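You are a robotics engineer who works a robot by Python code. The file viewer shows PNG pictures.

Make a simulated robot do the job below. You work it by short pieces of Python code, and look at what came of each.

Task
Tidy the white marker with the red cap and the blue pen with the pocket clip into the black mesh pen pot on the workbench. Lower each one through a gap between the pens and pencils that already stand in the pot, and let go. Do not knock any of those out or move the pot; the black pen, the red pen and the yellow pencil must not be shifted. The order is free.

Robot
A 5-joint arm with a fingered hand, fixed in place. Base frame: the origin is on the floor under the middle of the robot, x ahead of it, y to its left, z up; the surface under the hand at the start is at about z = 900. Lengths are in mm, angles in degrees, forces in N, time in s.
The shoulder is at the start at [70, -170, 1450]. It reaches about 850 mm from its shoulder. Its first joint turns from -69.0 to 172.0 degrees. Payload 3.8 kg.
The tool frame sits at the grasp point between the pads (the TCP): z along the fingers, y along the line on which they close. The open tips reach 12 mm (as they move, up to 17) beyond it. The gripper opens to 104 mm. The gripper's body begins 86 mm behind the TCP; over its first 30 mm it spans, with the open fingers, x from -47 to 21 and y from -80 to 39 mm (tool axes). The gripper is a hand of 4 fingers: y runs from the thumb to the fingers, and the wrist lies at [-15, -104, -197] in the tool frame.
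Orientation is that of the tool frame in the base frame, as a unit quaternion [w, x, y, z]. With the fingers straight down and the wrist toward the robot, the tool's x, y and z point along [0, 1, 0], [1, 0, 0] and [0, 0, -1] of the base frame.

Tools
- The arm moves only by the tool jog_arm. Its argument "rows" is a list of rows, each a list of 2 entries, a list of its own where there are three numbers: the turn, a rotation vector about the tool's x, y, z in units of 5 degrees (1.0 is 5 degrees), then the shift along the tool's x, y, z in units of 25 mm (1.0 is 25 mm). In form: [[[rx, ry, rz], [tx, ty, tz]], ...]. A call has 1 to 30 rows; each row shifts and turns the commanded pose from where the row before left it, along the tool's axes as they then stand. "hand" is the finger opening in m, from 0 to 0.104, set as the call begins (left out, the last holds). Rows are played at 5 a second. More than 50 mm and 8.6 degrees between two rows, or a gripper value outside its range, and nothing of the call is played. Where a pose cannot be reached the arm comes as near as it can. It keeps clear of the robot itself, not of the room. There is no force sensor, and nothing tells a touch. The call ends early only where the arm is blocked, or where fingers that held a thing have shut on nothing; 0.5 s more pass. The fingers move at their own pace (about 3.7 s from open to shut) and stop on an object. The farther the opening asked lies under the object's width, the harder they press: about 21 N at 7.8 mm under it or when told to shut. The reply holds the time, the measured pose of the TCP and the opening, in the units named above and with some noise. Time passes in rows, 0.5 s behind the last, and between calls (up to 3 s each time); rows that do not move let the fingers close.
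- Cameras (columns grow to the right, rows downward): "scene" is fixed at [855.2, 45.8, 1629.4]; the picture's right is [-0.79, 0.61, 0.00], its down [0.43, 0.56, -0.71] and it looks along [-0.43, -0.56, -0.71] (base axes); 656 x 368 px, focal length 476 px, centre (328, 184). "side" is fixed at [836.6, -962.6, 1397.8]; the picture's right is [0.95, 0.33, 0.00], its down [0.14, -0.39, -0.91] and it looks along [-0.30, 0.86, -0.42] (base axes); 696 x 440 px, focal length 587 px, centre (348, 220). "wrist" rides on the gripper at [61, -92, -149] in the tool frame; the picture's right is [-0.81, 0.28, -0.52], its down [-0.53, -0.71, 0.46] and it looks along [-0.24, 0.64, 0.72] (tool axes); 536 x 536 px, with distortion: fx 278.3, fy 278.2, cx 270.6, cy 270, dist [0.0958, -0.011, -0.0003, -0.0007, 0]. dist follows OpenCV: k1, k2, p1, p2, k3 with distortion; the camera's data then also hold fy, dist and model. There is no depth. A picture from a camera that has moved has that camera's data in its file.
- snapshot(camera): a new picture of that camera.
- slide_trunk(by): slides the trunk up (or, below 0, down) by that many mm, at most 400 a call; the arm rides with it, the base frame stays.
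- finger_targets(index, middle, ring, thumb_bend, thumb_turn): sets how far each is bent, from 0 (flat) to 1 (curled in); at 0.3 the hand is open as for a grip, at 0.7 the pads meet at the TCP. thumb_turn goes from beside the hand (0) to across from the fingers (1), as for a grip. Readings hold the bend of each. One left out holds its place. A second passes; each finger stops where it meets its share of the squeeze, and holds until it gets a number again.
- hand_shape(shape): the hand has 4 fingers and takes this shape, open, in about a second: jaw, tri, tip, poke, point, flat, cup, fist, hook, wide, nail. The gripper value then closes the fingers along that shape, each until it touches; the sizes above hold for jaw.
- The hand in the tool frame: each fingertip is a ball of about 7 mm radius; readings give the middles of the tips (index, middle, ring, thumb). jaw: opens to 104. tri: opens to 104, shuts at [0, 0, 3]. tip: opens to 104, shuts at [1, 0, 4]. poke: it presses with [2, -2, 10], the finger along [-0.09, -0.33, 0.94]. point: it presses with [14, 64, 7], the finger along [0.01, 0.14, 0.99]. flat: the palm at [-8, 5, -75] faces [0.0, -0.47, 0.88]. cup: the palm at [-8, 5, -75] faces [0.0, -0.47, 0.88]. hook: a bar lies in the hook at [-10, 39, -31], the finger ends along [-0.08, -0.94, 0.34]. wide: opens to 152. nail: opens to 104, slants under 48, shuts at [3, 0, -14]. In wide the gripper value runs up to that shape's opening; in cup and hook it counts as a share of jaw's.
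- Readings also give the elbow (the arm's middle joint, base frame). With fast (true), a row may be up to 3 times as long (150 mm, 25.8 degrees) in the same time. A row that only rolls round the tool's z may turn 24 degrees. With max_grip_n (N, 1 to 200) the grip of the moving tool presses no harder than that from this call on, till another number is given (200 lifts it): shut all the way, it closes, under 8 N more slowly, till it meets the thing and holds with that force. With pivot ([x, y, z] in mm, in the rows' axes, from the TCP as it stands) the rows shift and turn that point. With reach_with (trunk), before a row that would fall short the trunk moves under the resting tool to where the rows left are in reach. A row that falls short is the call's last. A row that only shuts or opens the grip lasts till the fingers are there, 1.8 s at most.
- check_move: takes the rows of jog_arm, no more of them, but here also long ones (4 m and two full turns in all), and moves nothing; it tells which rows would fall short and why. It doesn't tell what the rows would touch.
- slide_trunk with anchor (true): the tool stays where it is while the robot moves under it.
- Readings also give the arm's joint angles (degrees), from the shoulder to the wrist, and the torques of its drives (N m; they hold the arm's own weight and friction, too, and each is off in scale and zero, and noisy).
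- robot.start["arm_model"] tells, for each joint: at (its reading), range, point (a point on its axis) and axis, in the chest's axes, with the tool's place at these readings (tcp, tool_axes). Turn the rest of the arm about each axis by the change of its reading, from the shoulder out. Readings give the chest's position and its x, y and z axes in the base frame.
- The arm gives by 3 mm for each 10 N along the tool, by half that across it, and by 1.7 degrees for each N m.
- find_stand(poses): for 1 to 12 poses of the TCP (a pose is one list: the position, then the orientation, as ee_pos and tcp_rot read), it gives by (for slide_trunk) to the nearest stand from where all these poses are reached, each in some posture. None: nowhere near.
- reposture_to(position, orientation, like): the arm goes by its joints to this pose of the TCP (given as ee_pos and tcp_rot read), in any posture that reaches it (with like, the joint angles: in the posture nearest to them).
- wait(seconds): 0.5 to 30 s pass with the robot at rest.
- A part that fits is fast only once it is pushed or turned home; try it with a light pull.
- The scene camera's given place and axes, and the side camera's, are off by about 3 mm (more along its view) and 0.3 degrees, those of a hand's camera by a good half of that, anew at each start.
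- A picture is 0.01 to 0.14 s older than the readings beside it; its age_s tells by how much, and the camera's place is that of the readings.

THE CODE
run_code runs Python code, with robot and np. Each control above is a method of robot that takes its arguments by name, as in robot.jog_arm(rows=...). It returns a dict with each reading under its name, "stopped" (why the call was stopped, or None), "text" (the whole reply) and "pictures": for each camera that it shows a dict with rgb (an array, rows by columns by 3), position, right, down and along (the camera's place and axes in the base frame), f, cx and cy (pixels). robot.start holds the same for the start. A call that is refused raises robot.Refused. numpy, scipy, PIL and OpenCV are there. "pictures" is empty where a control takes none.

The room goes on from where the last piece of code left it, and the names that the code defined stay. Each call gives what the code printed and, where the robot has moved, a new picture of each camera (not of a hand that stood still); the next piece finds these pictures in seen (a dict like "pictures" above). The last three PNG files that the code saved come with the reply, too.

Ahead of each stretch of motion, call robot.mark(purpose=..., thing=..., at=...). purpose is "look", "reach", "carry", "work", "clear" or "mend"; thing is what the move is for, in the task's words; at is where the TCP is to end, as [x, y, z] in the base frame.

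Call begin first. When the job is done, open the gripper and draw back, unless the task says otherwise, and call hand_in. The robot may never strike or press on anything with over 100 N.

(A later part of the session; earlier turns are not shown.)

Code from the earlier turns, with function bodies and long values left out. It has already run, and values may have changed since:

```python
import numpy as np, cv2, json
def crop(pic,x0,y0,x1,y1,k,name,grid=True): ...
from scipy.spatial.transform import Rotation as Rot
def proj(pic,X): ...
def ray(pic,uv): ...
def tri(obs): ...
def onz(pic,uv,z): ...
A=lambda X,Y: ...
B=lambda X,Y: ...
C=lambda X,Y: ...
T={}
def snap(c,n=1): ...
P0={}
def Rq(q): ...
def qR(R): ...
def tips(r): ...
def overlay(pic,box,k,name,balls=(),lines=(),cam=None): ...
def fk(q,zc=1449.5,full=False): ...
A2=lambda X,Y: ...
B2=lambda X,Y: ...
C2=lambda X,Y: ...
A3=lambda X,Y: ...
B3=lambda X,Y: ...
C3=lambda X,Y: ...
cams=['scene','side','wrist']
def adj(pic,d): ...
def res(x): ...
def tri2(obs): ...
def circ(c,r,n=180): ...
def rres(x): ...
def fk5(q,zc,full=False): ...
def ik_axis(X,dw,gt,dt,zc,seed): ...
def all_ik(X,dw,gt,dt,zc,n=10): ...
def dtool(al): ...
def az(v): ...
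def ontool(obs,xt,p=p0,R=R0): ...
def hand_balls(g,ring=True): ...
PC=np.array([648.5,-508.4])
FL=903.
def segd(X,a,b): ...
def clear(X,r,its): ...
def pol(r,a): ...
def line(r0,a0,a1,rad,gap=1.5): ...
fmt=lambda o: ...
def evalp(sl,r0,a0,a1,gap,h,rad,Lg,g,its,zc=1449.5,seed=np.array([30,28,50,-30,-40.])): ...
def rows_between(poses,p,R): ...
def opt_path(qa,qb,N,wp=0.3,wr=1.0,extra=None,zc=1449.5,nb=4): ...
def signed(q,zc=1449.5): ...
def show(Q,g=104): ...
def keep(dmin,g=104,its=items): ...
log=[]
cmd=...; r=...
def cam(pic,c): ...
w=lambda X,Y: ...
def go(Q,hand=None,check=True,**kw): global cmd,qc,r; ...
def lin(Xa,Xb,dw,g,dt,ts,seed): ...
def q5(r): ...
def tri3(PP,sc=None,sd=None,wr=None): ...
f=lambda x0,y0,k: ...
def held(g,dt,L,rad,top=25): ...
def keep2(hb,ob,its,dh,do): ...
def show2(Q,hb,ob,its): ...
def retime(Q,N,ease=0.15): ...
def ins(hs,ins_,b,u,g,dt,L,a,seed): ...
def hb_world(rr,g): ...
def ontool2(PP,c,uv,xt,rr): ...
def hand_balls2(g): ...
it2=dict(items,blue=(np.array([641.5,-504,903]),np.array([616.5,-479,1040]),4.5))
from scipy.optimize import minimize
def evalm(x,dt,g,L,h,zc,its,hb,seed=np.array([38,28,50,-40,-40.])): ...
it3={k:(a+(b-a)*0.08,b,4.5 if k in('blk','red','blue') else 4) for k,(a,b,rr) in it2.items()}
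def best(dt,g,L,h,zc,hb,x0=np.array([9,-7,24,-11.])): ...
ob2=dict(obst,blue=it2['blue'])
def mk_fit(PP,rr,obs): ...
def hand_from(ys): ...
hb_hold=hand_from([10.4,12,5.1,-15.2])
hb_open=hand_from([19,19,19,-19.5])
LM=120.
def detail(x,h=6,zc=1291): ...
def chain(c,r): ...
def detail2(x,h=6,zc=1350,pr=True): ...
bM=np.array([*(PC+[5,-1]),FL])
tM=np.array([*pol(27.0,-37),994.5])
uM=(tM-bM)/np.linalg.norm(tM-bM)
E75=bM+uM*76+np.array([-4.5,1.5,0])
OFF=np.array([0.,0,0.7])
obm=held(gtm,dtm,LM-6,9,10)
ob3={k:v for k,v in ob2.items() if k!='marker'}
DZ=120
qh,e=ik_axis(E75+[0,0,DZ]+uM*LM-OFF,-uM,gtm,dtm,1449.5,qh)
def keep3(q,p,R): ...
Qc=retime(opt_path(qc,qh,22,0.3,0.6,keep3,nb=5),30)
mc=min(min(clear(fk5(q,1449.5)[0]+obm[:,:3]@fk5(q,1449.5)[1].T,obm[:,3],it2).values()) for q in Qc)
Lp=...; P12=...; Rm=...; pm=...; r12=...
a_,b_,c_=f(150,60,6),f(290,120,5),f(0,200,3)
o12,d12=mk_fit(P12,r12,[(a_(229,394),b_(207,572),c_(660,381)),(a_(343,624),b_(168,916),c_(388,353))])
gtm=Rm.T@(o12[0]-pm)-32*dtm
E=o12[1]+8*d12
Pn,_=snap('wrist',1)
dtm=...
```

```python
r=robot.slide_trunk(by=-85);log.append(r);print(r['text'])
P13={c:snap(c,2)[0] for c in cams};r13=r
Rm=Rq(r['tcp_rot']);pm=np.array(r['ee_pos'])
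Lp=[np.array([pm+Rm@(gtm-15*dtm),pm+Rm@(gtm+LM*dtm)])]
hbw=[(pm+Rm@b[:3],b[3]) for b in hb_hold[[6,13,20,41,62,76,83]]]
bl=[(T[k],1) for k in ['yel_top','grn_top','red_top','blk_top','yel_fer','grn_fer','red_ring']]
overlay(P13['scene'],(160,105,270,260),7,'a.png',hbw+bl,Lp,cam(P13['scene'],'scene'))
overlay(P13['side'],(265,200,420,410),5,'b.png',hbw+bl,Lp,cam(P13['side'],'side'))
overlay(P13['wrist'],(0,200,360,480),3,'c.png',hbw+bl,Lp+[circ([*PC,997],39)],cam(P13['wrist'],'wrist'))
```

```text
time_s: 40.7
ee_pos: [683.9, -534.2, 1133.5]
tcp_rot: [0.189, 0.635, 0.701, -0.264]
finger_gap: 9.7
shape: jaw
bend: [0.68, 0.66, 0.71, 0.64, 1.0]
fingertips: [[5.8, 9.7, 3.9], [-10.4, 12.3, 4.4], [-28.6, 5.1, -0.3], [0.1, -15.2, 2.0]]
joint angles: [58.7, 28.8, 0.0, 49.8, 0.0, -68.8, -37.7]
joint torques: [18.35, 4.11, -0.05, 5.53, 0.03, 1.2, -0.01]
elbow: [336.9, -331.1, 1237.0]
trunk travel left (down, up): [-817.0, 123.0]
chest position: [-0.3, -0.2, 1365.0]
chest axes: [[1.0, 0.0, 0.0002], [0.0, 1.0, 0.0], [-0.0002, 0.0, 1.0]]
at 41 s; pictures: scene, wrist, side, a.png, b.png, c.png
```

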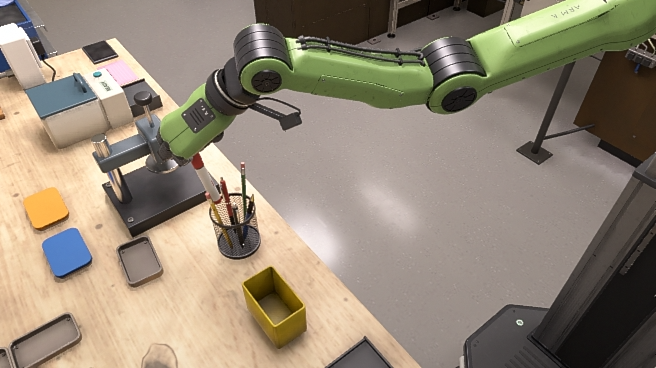

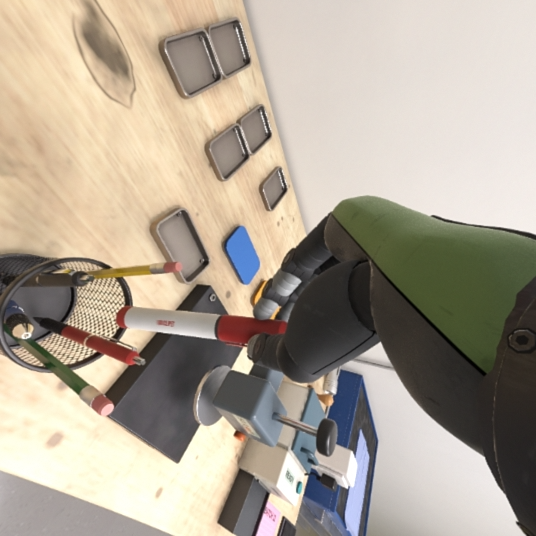

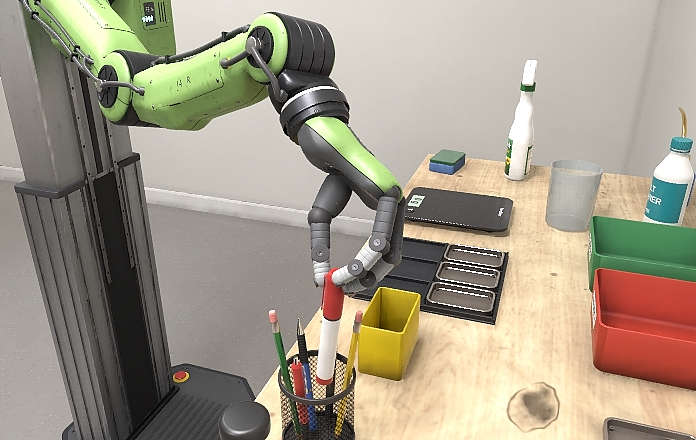

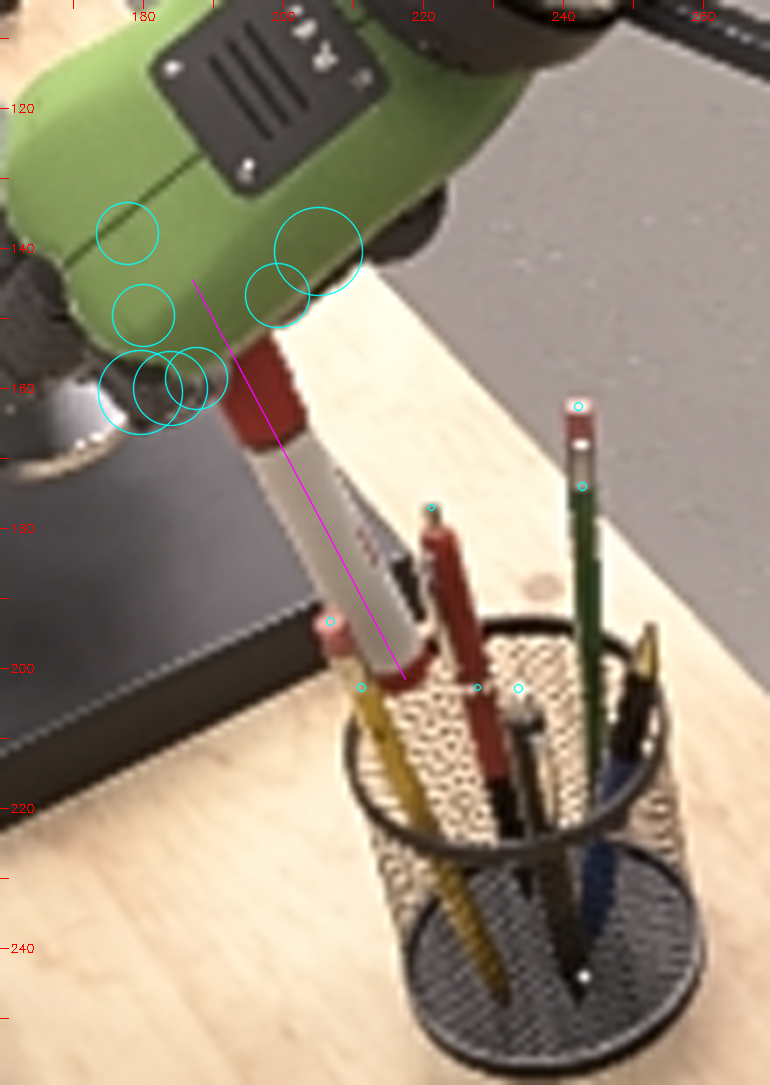

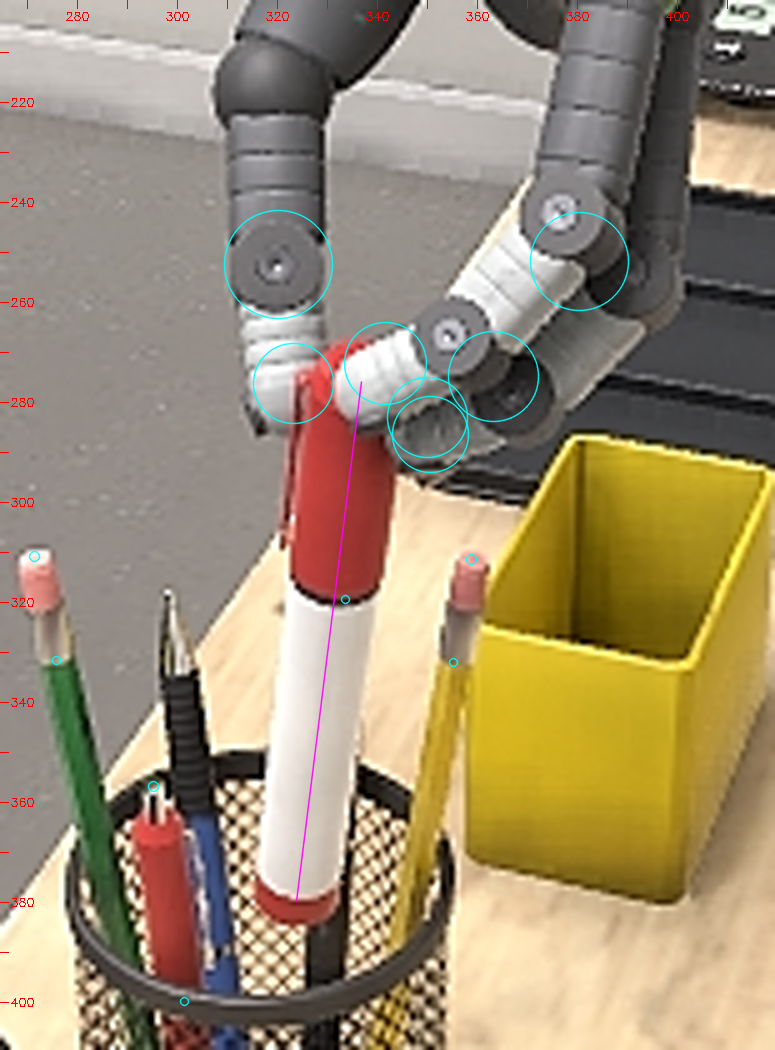

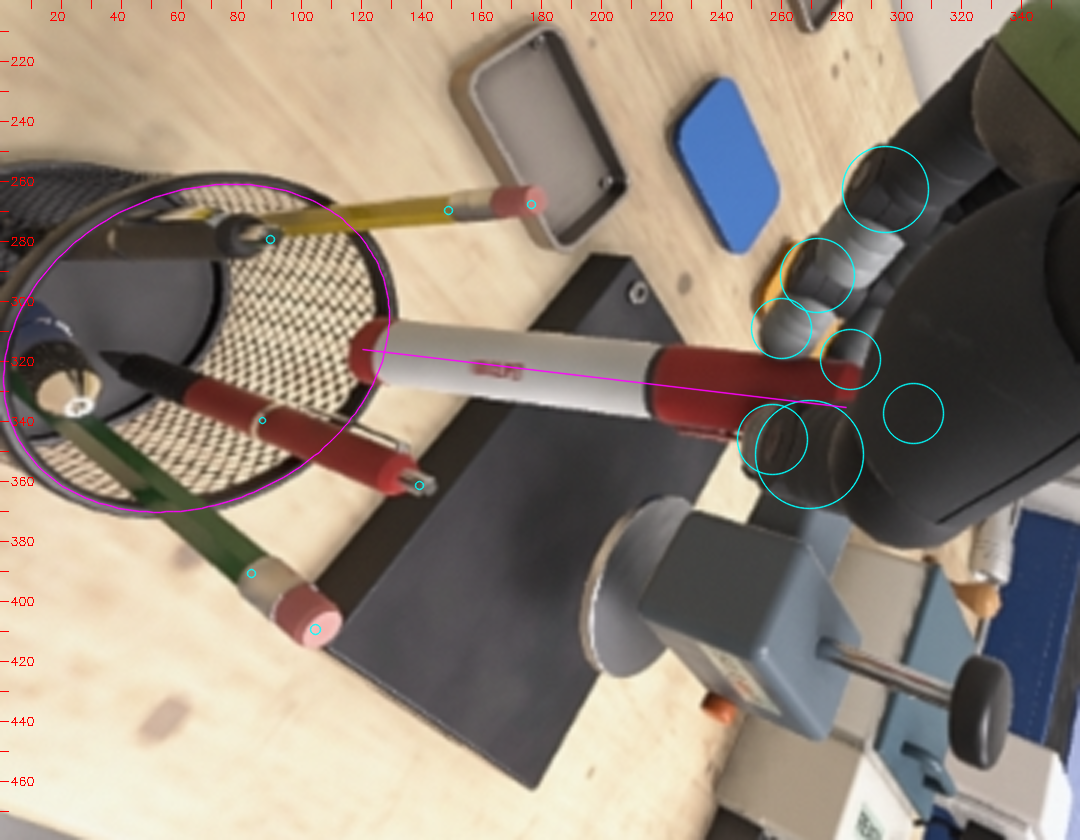

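```python
a_,b_,c_=f(160,105,7),f(265,200,5),f(0,200,3)
o13,d13=mk_fit(P13,r13,[(a_(275,432),b_(335,578),c_(660,381)),(a_(400,664),b_(297,872),c_(388,353))])
ZC=1364.5;cmd=fk5(qc,ZC)
OFF=np.array([-0.8,-0.5,1.4])
dtm=cmd[1].T@((d12+d13)/2);dtm/=np.linalg.norm(dtm)
E=(o13[1]+o12[1]-[0,0,84.5])/2+8*d13;gtm=cmd[1].T@(E-cmd[0]-np.array([-1.1,-0.4,1.7]))-LM*dtm;print(E,dtm,gtm)
sh=np.array([0,0,2,0]);H1=hb_hold+sh;H2=hb_open+sh
N=14;tt=np.array([0,.03,.09,.18,.28,.38,.48,.58,.68,.77,.85,.91,.96,.99,1])
def path(x,h=7):
    b=np.array([*(PC+x[:2]),FL]);t=np.array([*pol(26.4,x[2]),994.5]);u1=(t-b)/np.linalg.norm(t-b)
    E1=b+u1*h;u0=-cmd[1]@dtm;E0=cmd[0]+OFF+cmd[1]@(gtm+LM*dtm);Q=[];q=qc
    for t_ in tt[1:]:
        w_=np.sin(np.pi*t_);s_=1-(1-t_)**3
        Et=E0+(E1-E0)*t_+w_*np.array([x[3],x[4],0]);u=u0+(u1-u0)*s_+w_*np.array([x[5],x[6],0])/120;u/=np.linalg.norm(u)
        q,e=ik_axis(Et+u*LM-OFF,-u,gtm,dtm,ZC,q);Q.append(q)
    return Q
mb=np.array([[*(gtm+dtm*t),8.5] for t in np.linspace(-10,LM-4,45)])
def clr(q,H):
    p,R=fk5(q,ZC);p=p+OFF;return clear(p+H[:,:3]@R.T,H[:,3],it3),clear(p+mb[:,:3]@R.T,mb[:,3],it3)
def cost(x):
    Q=path(x);v=[]
    for n,q in enumerate(Q):
        a,b=clr(q,H1);rm=b.pop('rim');v+=list(a.values())+[c+2 for c in b.values()]+([rm+4] if n<9 else [rm+6])
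    v+=list(clr(Q[-1],H2)[0].values())
    return np.log(np.exp(-1.5*np.array(v)).sum())/1.5+0.004*(x[3:]**2).sum()
sol=minimize(cost,[5,-1.5,-38,0,0,0,0],method='BFGS',options=dict(maxiter=25,eps=0.02));print(sol.x,sol.fun)
Qi=path(sol.x)
for q in Qi:
    p,R=fk5(q,ZC);a,b=clr(q,H1);print(q.round(0),(p+OFF).round(0),(p+OFF+R@(gtm+LM*dtm)-[*PC,0]).round(1),fmt(a),'|',fmt(b))
print(fmt(clr(Qi[-1],H2)[0]))
```

```text
[ 677.29 -537.91 1094.84] [array([-0.4, -0.3]), array([ 0.3, -0.3]), array([-1.4,  0.3])] [21.08 -1.72 33.24]
[ 664.82 -528.2  1015.77] [array([-0.4, -0.6]), array([0.2, 0.1]), array([-1.8, -0.5])] [77.74 -3.25 90.59]
len 80.63070443003024
[-0.15  0.12 -0.98] [ 0.7  -0.02  0.71] 45.351976902242114 z at far rim [ 709.   -562.6  1295.96]
[ 663.9  -527.85 1007.85] [ 0.7  -0.02  0.71] [-1.38 -1.3  10.75]
[  4.65   0.96 -40.74  -0.12   0.84   1.78  -0.6 ] -4.917826707200657
[ 59.  29.  49. -68. -37.] [ 684. -535. 1130.] [  15.4  -18.9 1004.6] yel 48.8 blk 90.2 grn 72.1 red 77.8 blue 106.0 rim 116.6 | yel 22.8 blk 37.2 grn 36.9 red 12.5 blue 45.4 rim 9.5
[ 59.  29.  47. -68. -37.] [ 684. -535. 1124.] [ 14.8 -17.6 998.8] yel 44.4 blk 86.0 grn 68.3 red 72.1 blue 101.7 rim 110.5 | yel 21.4 blk 35.3 grn 35.5 red 12.1 blue 42.7 rim 7.0
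[ 60.  28.  45. -67. -36.] [ 684. -535. 1115.] [ 13.9 -15.7 990. ] yel 37.9 blk 79.7 grn 62.9 red 63.6 blue 95.2 rim 101.4 | yel 19.4 blk 32.5 grn 33.2 red 11.7 blue 38.6 rim 6.5
[ 60.  28.  43. -65. -36.] [ 684. -535. 1104.] [ 12.8 -13.5 980.2] yel 31.0 blk 73.1 grn 57.0 red 54.3 blue 87.9 rim 91.3 | yel 17.2 blk 29.5 grn 30.8 red 11.2 blue 34.1 rim 6.1
[ 60.  28.  42. -64. -35.] [ 683. -534. 1094.] [ 11.8 -11.5 970.4] yel 24.7 blk 66.8 grn 51.2 red 45.3 blue 80.5 rim 81.2 | yel 15.1 blk 26.5 grn 28.4 red 10.8 blue 29.6 rim 5.6
[ 59.  28.  40. -63. -35.] [ 683. -533. 1085.] [ 10.8  -9.5 960.6] yel 19.1 blk 59.5 grn 45.8 red 36.7 blue 73.0 rim 71.2 | yel 13.1 blk 23.6 grn 26.1 red 10.4 blue 25.2 rim 4.9
[ 59.  28.  40. -62. -34.] [ 682. -532. 1075.] [  9.8  -7.6 950.8] yel 14.3 blk 51.9 grn 41.3 red 28.6 blue 65.3 rim 61.2 | yel 11.2 blk 20.7 grn 23.9 red 10.1 blue 20.8 rim 4.2
[ 58.  27.  40. -61. -34.] [ 681. -530. 1065.] [  8.9  -5.8 941.1] yel 10.9 blk 44.4 grn 37.7 red 21.6 blue 57.9 rim 51.3 | yel 9.4 blk 17.9 grn 21.7 red 9.8 blue 16.6 rim 3.5
[ 57.  27.  40. -61. -33.] [ 680. -529. 1056.] [  8.   -4.2 932.3] yel 9.0 blk 37.8 grn 35.0 red 16.8 blue 51.3 rim 42.5 | yel 7.9 blk 15.5 grn 19.8 red 9.5 blue 12.8 rim 3.0
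[ 56.  27.  40. -60. -32.] [ 678. -527. 1048.] [  7.2  -2.9 924.4] yel 7.5 blk 32.0 grn 33.1 red 14.4 blue 45.3 rim 34.6 | yel 6.6 blk 13.3 grn 18.1 red 9.4 blue 9.6 rim 2.6
[ 55.  27.  40. -59. -32.] [ 677. -526. 1043.] [  6.6  -1.9 918.6] yel 6.9 blk 27.7 grn 31.6 red 13.7 blue 40.8 rim 28.8 | yel 5.7 blk 11.7 grn 16.9 red 9.2 blue 7.1 rim 2.3
[ 54.  27.  41. -59. -32.] [ 677. -525. 1038.] [  6.2  -1.  913.7] yel 6.8 blk 24.1 grn 30.4 red 13.3 blue 37.1 rim 23.9 | yel 5.0 blk 10.4 grn 16.1 red 9.1 blue 5.2 rim 2.1
[ 54.  27.  41. -58. -31.] [ 676. -525. 1035.] [  5.9  -0.6 910.8] yel 6.4 blk 22.0 grn 29.7 red 13.0 blue 34.9 rim 21.1 | yel 4.9 blk 9.7 grn 15.9 red 9.2 blue 4.4 rim 2.0
[ 54.  27.  41. -58. -31.] [ 676. -525. 1034.] [  5.8  -0.4 909.8] yel 6.2 blk 21.3 grn 29.4 red 12.9 blue 34.1 rim 20.1 | yel 4.9 blk 9.5 grn 16.0 red 9.1 blue 4.2 rim 2.0
yel 10.6 blk 21.9 grn 26.5 red 9.4 blue 32.9 rim 20.8
at 41 s; pictures: none, as the robot has not moved
```

```python
def go(Q,hand=None,check=True,**kw):
    global cmd,qc,r
    poses=[fk5(q,ZC) for q in Q];rows=rows_between(poses,*cmd)
    if check:
        ck=robot.check_move(rows=rows)
        if 'every row' not in ck['text']: print('NOT RUN',ck['text']);return None
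    if hand is not None: kw['hand']=hand
    r=robot.jog_arm(rows=rows,**kw);log.append(r);cmd=poses[-1];qc=Q[-1]
    Rm=Rq(r['tcp_rot'])
    print('stopped',r['stopped'],'pos',r['ee_pos'],'err',np.array(r['ee_pos'])-cmd[0]-OFF,'rot',np.degrees(Rot.from_matrix(Rm@cmd[1].T).as_rotvec()),'gap',r['finger_gap'],'chest',r['chest position'])
    print(r['fingertips'],r['bend'],r['joint angles'])
    return r
go(Qi[:9])
def look():
    PP={c:snap(c,2)[0] for c in cams}
    p,R=cmd[0]+OFF,cmd[1]
    Lp=[np.array([p+R@(gtm-15*dtm),p+R@(gtm+LM*dtm)])]
    hbw=[(p+R@b[:3],b[3]) for b in H1[[6,13,20,76,83]]]
    overlay(PP['scene'],(170,135,270,265),8,'a.png',hbw+bl,Lp,cam(PP['scene'],'scene'))
    overlay(PP['side'],(265,250,420,440),5,'b.png',hbw+bl,Lp,cam(PP['side'],'side'))
    overlay(PP['wrist'],(40,200,380,480),3,'c.png',bl,Lp+[circ([*PC,997],39)],cam(PP['wrist'],'wrist'))
    return PP
P14=look();r14=r
```

```text
stopped None pos [678.9, -529.6, 1055.0] err [-0.61 -0.74 -1.09] rot [ 0.09 -0.05 -0.18] gap 9.6 chest [0.2, -0.5, 1365.0]
[[4.5, 10.2, 4.0], [-9.4, 13.3, 4.4], [-28.6, 5.1, -0.3], [-0.7, -14.3, 2.8]] [0.68, 0.65, 0.71, 0.64, 1.0] [56.4, 27.4, 0.0, 40.6, 0.0, -61.0, -32.6]
at 43 s; pictures: scene, wrist, side, a.png, b.png, c.png
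```

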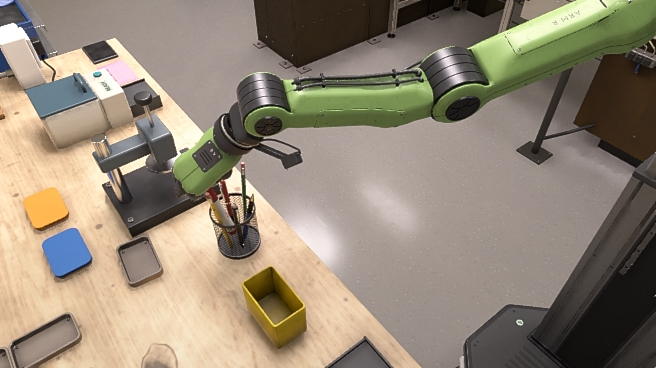

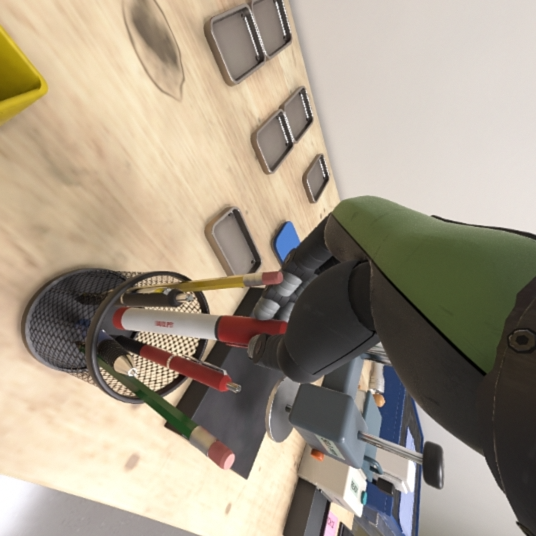

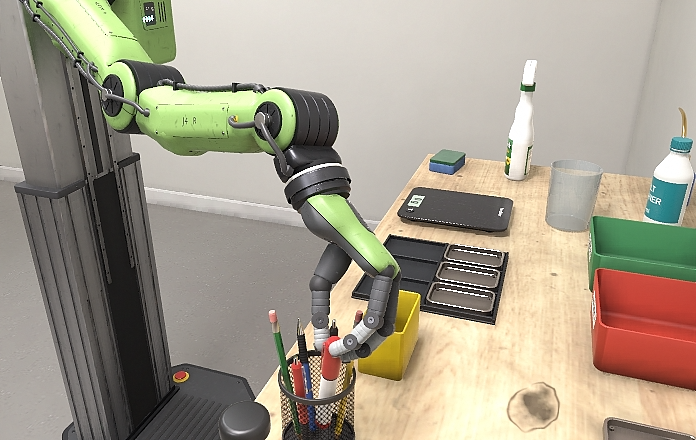

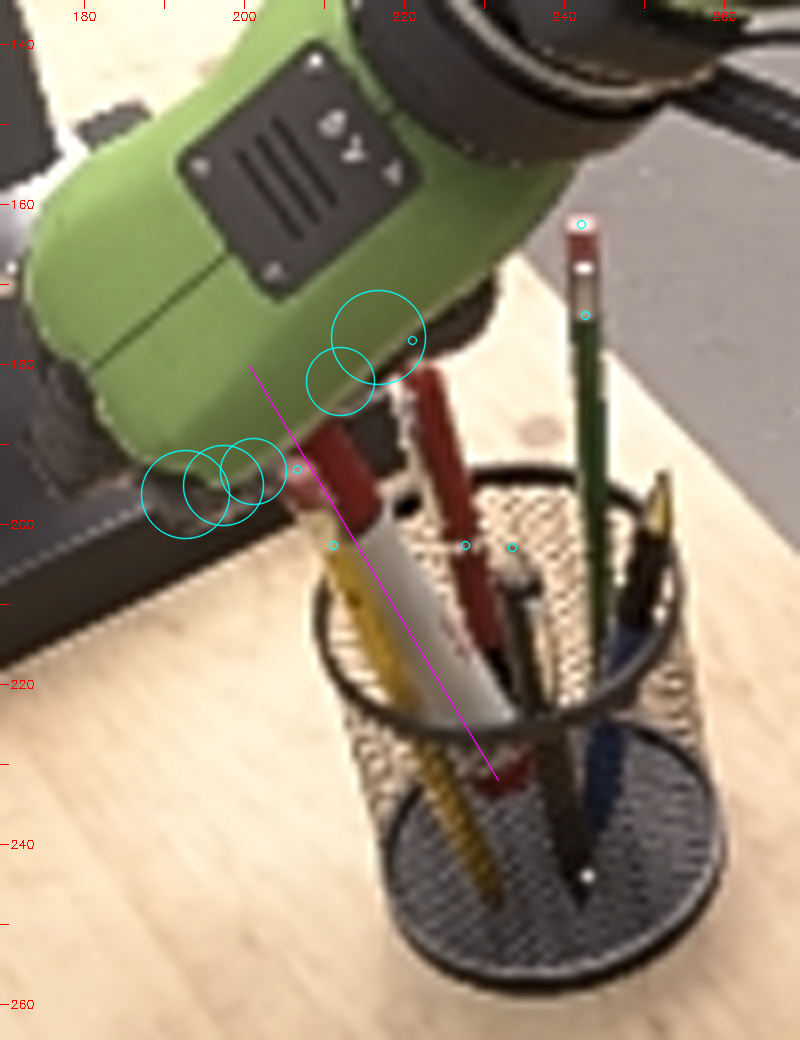

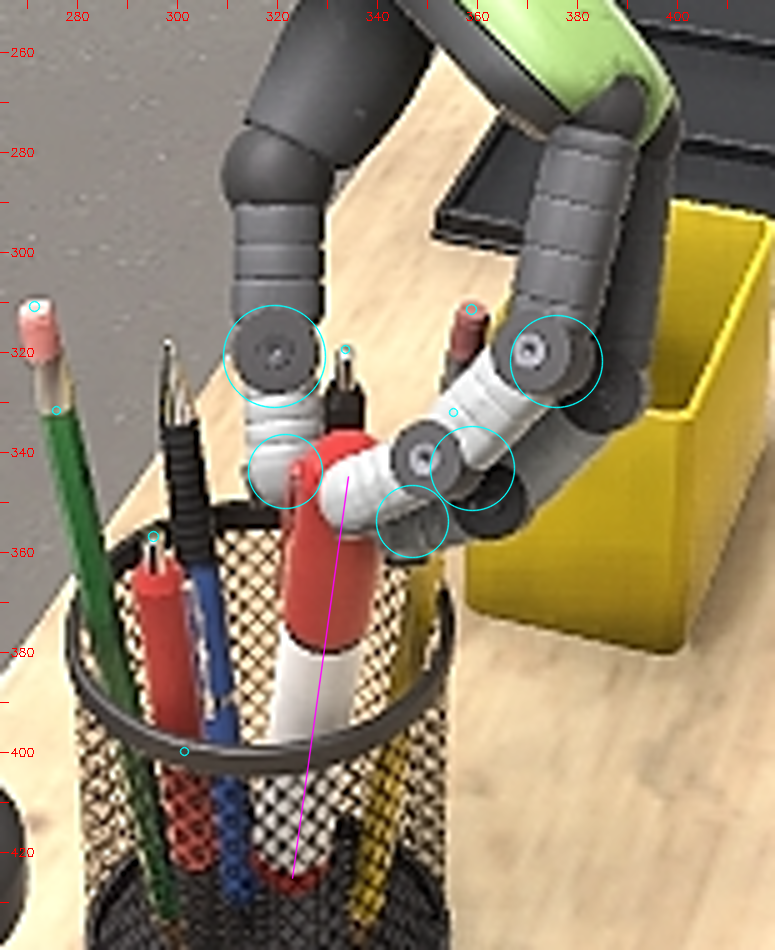

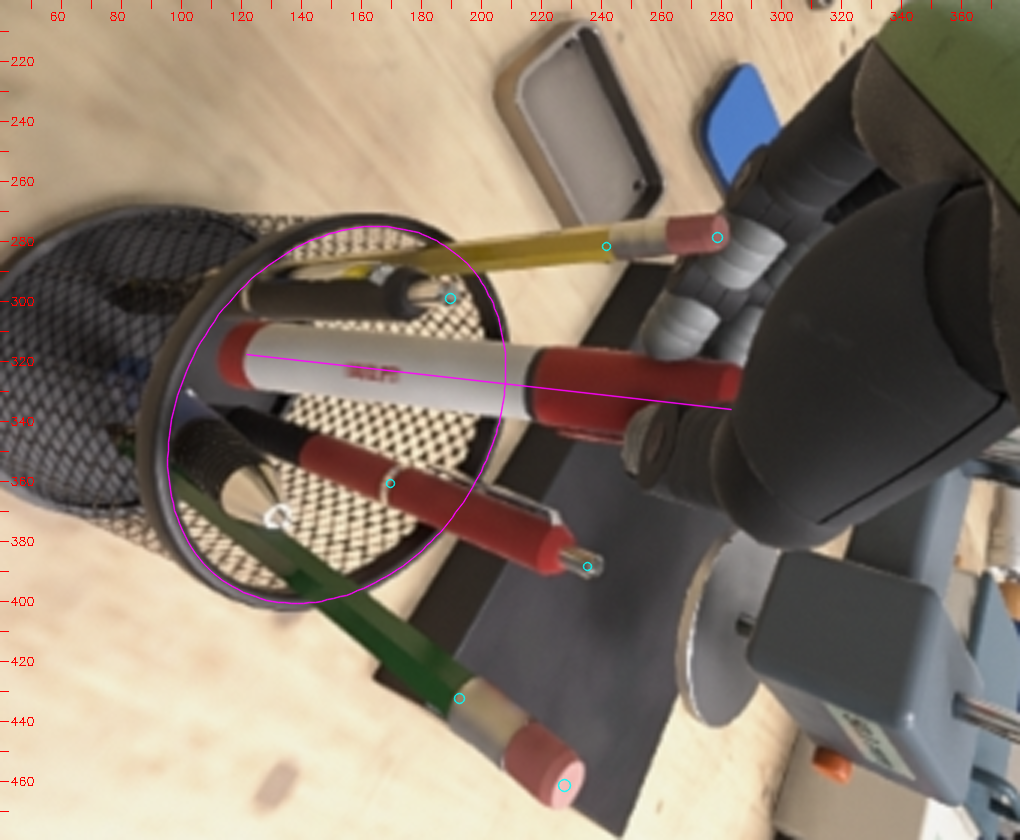

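```python
a_,b_,c_=f(170,135,8),f(265,250,5),f(40,200,3)
o14,d14=mk_fit(P14,r14,[(a_(352,517),b_(322,628),c_(537,383)),(a_(494,760),b_(293,850),c_(256,355))])
X=o14[0]+d14*(996-o14[0][2])/d14[2];print('at rim',X[:2]-PC,np.linalg.norm(X[:2]-PC),az(X[:2]-PC),'end',o14[1]+8*d14-[*PC,0])
def shift(A_,B_,box):
    x0,y0,x1,y1=box
    g=lambda p:cv2.cvtColor(p['rgb'][y0:y1,x0:x1],cv2.COLOR_RGB2GRAY).astype(np.float32)
    w_=np.eye(2,3,dtype=np.float32);cc,w_=cv2.findTransformECC(g(A_),g(B_),w_,cv2.MOTION_TRANSLATION,(3,100,1e-6),None,3);return w_[:,2],round(cc,3)
print('pot',shift(P0['scene'],P14['scene'],(220,248,262,262)),shift(P0['side'],P14['side'],(274,370,290,410)))
print('grn',shift(P0['side'],P14['side'],(264,305,282,335)),'red',shift(P0['side'],P14['side'],(288,360,298,390)))
crop(P14['wrist'],150,250,310,400,6,'c.png');crop(P14['side'],290,330,380,440,9,'b.png');
```

```text
[ 670.35 -528.7  1016.98] [array([-0.4,  0.4]), array([ 0.2, -0.5]), array([-0.4,  1.5])] [22.17 -2.67 31.95]
[ 656.26 -511.79  939.45] [array([0.3, 0.2]), array([-0.1, -0. ]), array([0.9, 0.2])] [79.63 -4.58 88.43]
len 80.59662176743998
[-0.17  0.21 -0.96] [ 0.71 -0.02  0.7 ] 44.504942560725056 z at far rim [ 709.   -575.07 1229.67]
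at rim [ 18.04 -15.72] 23.930835840122224 -41.07596861107771 end [  6.37  -1.72 931.75]
pot (array([-0.44,  0.06], dtype=float32), 0.948) (array([-0.  ,  0.03], dtype=float32), 0.998)
grn (array([-0.05, -0.04], dtype=float32), 0.953) red (array([-0.04,  0.04], dtype=float32), 0.991)
at 43 s; pictures: c.png, b.png
```

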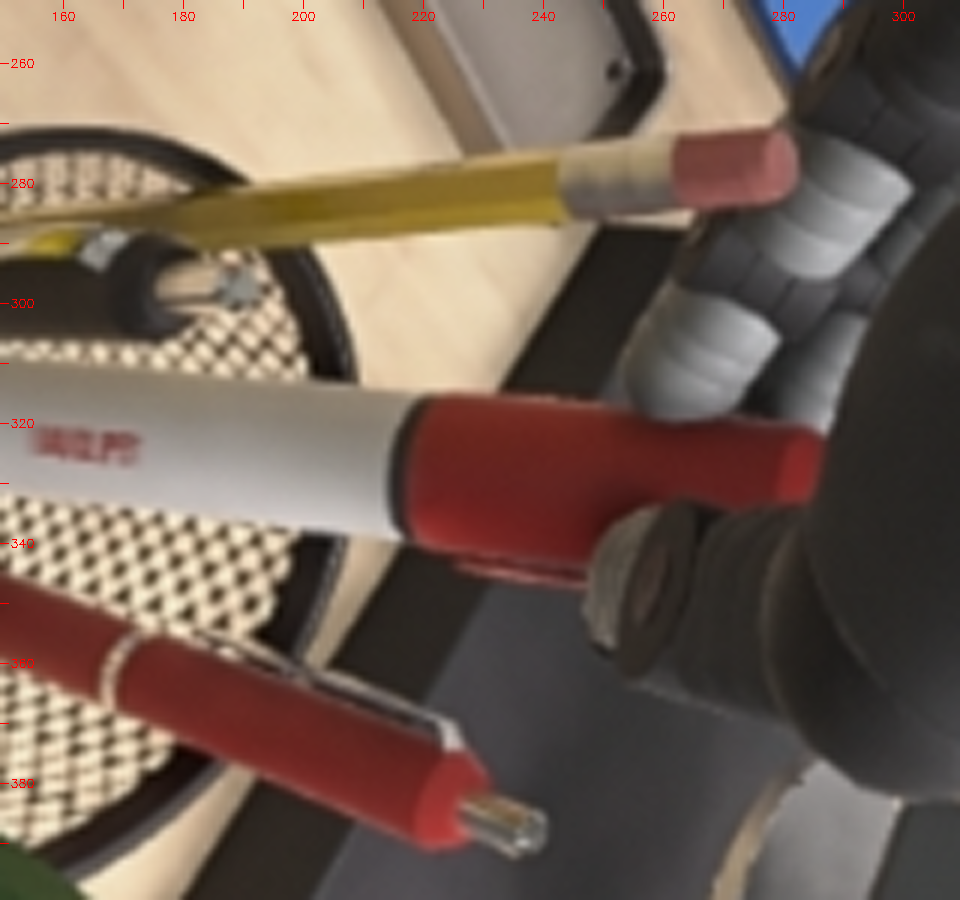

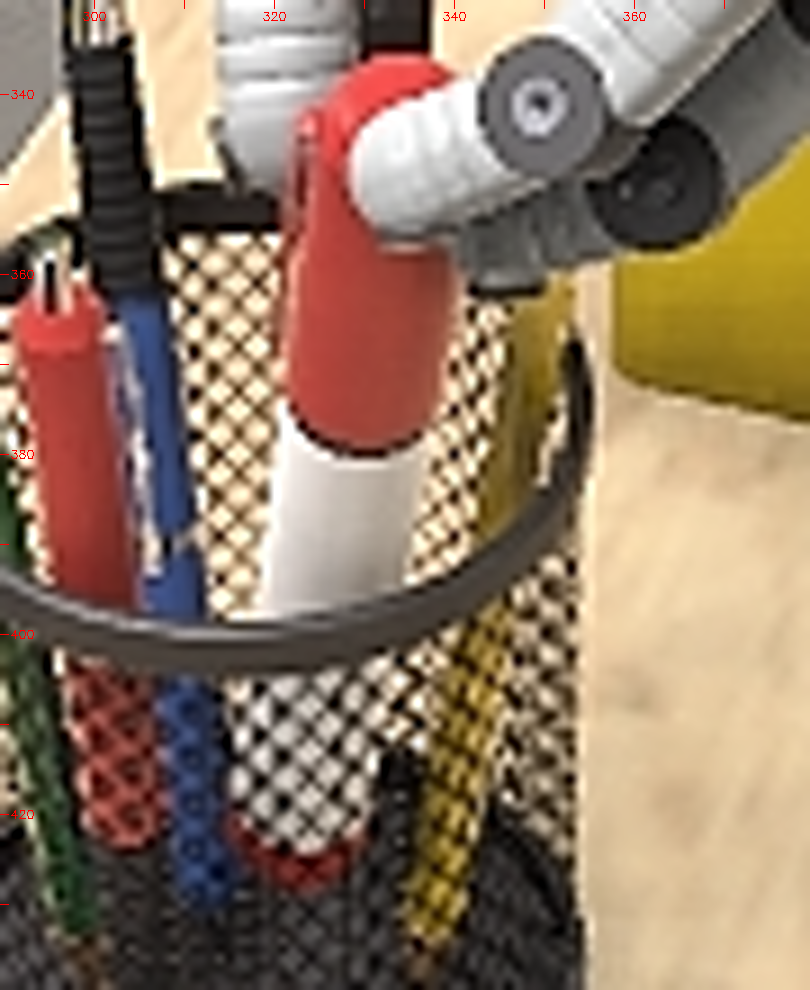

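```python
OFF=np.array([-1.3,-0.8,0.6])
dtm=cmd[1].T@d14;E=o14[1]+8*d14;gtm=cmd[1].T@(E-cmd[0]-OFF)-LM*dtm;print(dtm,gtm)
sh=np.array([-0.5,0,1.3,0]);H1=hb_hold+sh;H2=hb_open+sh
mb=np.array([[*(gtm+dtm*t),8.5] for t in np.linspace(-10,LM-4,45)])
tt=np.array([0,.12,.38,.66,.88,1])
Qi=path([5.8,-0.8,-39,0,0,0,0],6)
worst=99
for q in Qi:
    p,R=fk5(q,ZC);a,b=clr(q,H1);print(q.round(0),(p+OFF).round(0),(p+OFF+R@(gtm+LM*dtm)-[*PC,0]).round(1),fmt(a),'|',fmt(b));b.pop('rim');worst=min(worst,*a.values(),*b.values())
print(fmt(clr(Qi[-1],H2)[0]),worst)
if worst>3.5:
    go(Qi);P15=look();r15=r
```

```text
[ 0.71 -0.02  0.7 ] [-0.4  -2.   10.44]
[ 55.  27.  42. -61. -33.] [ 678. -527. 1053.] [  6.4  -1.7 929. ] yel 6.8 blk 35.1 grn 33.5 red 15.6 blue 48.2 rim 40.1 | yel 7.1 blk 12.5 grn 18.1 red 10.4 blue 9.4 rim 4.9
[ 53.  27.  45. -60. -32.] [ 677. -525. 1048.] [  6.5  -1.8 923. ] yel 5.2 blk 29.6 grn 31.8 red 14.7 blue 42.4 rim 34.7 | yel 6.3 blk 11.9 grn 17.4 red 9.8 blue 8.0 rim 4.8
[ 52.  27.  45. -59. -32.] [ 677. -524. 1041.] [  6.6  -1.8 916.6] yel 4.6 blk 24.9 grn 30.6 red 14.4 blue 37.6 rim 28.5 | yel 5.4 blk 11.3 grn 16.6 red 9.1 blue 6.5 rim 3.8
[ 52.  27.  45. -58. -32.] [ 677. -524. 1036.] [  6.7  -1.8 911.6] yel 4.9 blk 21.7 grn 29.9 red 14.0 blue 34.4 rim 23.5 | yel 5.0 blk 10.9 grn 16.5 red 8.6 blue 5.6 rim 2.8
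[ 52.  27.  44. -58. -32.] [ 677. -524. 1034.] [  6.7  -1.8 908.8] yel 5.2 blk 20.2 grn 29.5 red 13.8 blue 32.8 rim 20.7 | yel 5.0 blk 11.0 grn 16.7 red 8.5 blue 5.7 rim 2.1
yel 10.7 blk 20.8 grn 26.7 red 10.2 blue 31.7 rim 21.7 4.641780528470216
stopped None pos [677.1, -523.4, 1033.5] err [ 0.32  0.47 -0.06] rot [ 0.13 -0.07 -0.14] gap 10.5 chest [0.0, -0.3, 1365.0]
[[4.7, 8.9, 3.4], [-11.4, 12.1, 3.6], [-28.6, 5.1, -0.3], [0.0, -15.1, 2.1]] [0.68, 0.66, 0.71, 0.63, 1.0] [51.5, 27.0, 0.0, 44.5, 0.0, -58.1, -32.1]
at 44 s; pictures: scene, wrist, side, a.png, b.png, c.png
```

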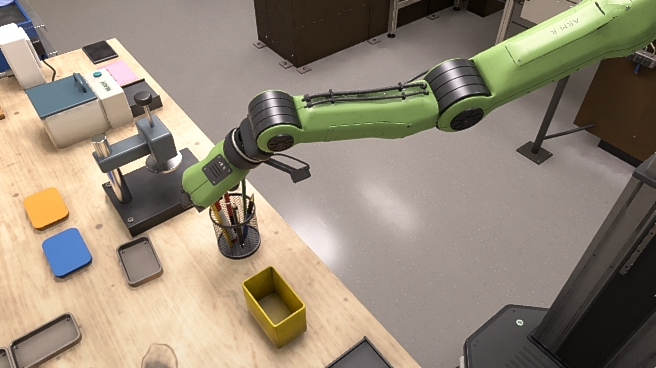

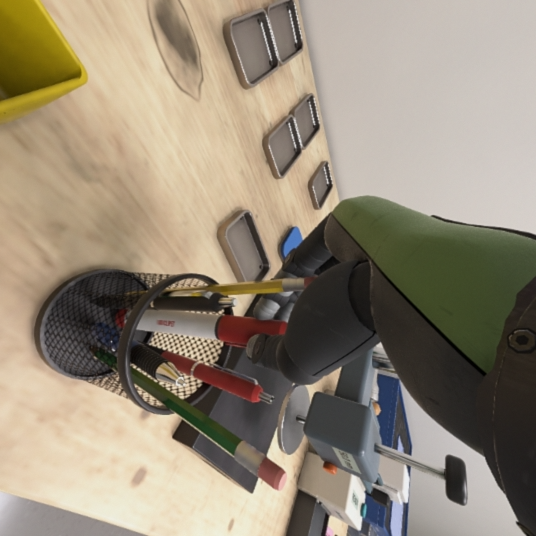

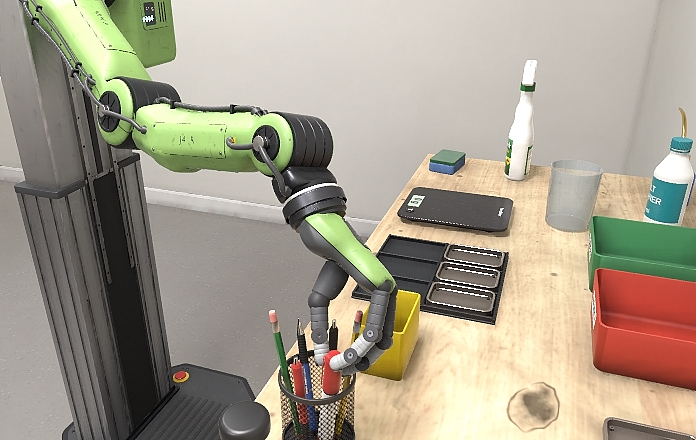

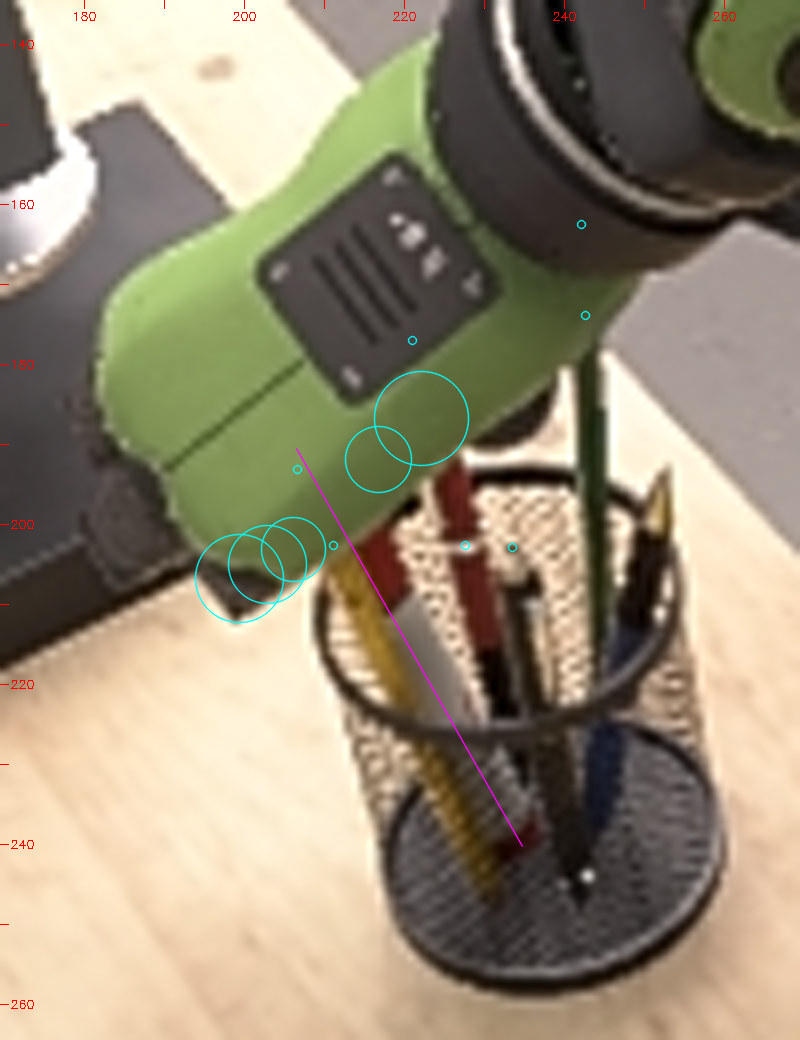

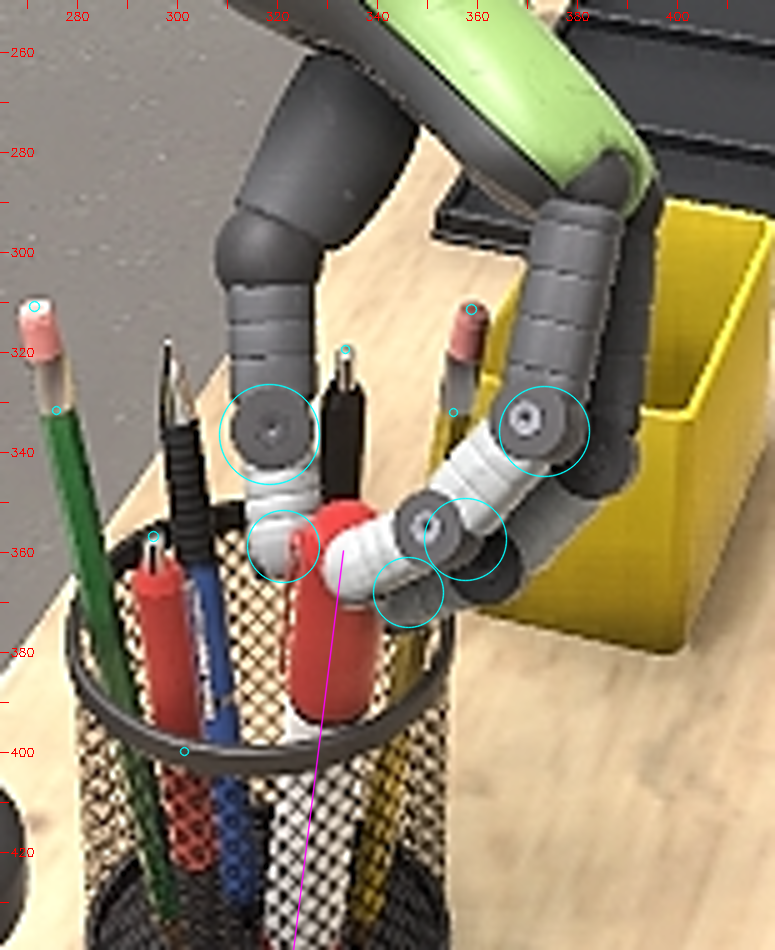

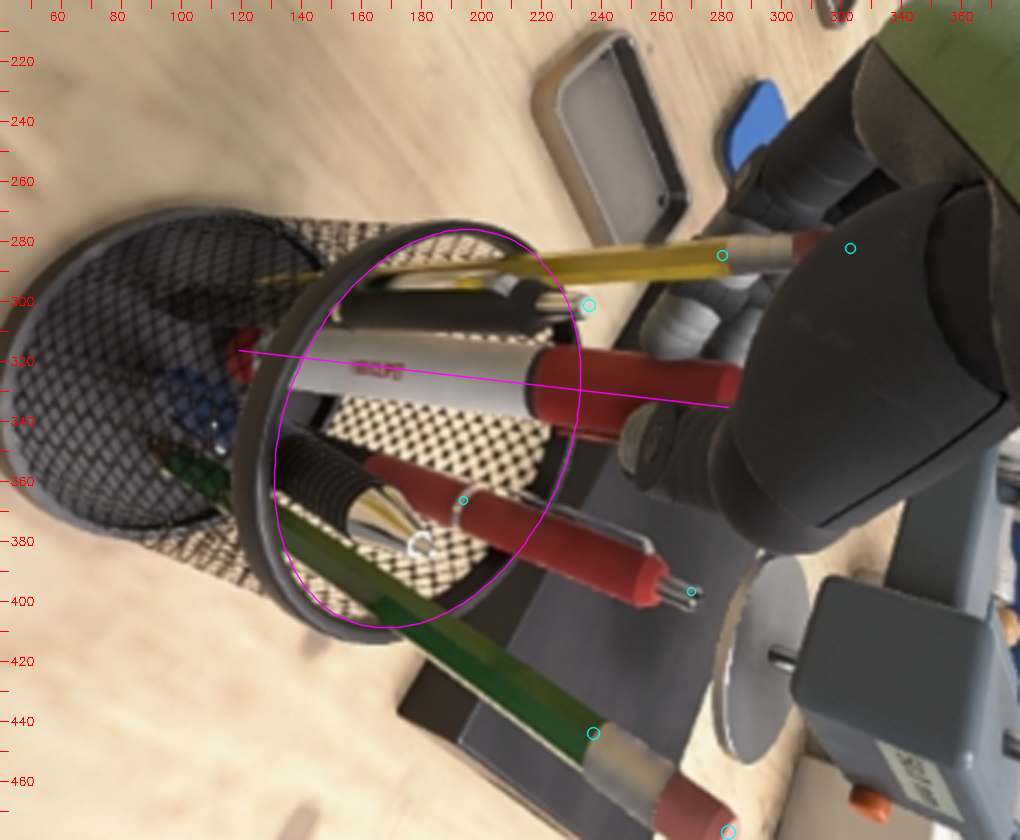

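```python
uM=-cmd[1]@dtm
robot.mark(purpose='clear',thing='white marker with the red cap',at=[float(v) for v in cmd[0]+uM*60+[-25,15,75]])
go([qc],hand=0.025,check=False)
P16=look();r16=r
```

```text
stopped None pos [677.9, -523.3, 1032.3] err [ 1.12  0.57 -1.26] rot [ 0.09  0.06 -0.27] gap 25.9 chest [0.0, -0.4, 1365.0]
[[5.2, 18.8, 3.9], [-11.2, 19.4, 3.8], [-27.8, 19.1, -0.1], [0.1, -22.1, 3.1]] [0.61, 0.6, 0.6, 0.59, 1.0] [51.6, 27.0, 0.0, 44.2, 0.0, -58.0, -32.1]
at 45 s; pictures: scene, wrist, side, a.png, b.png, c.png
```

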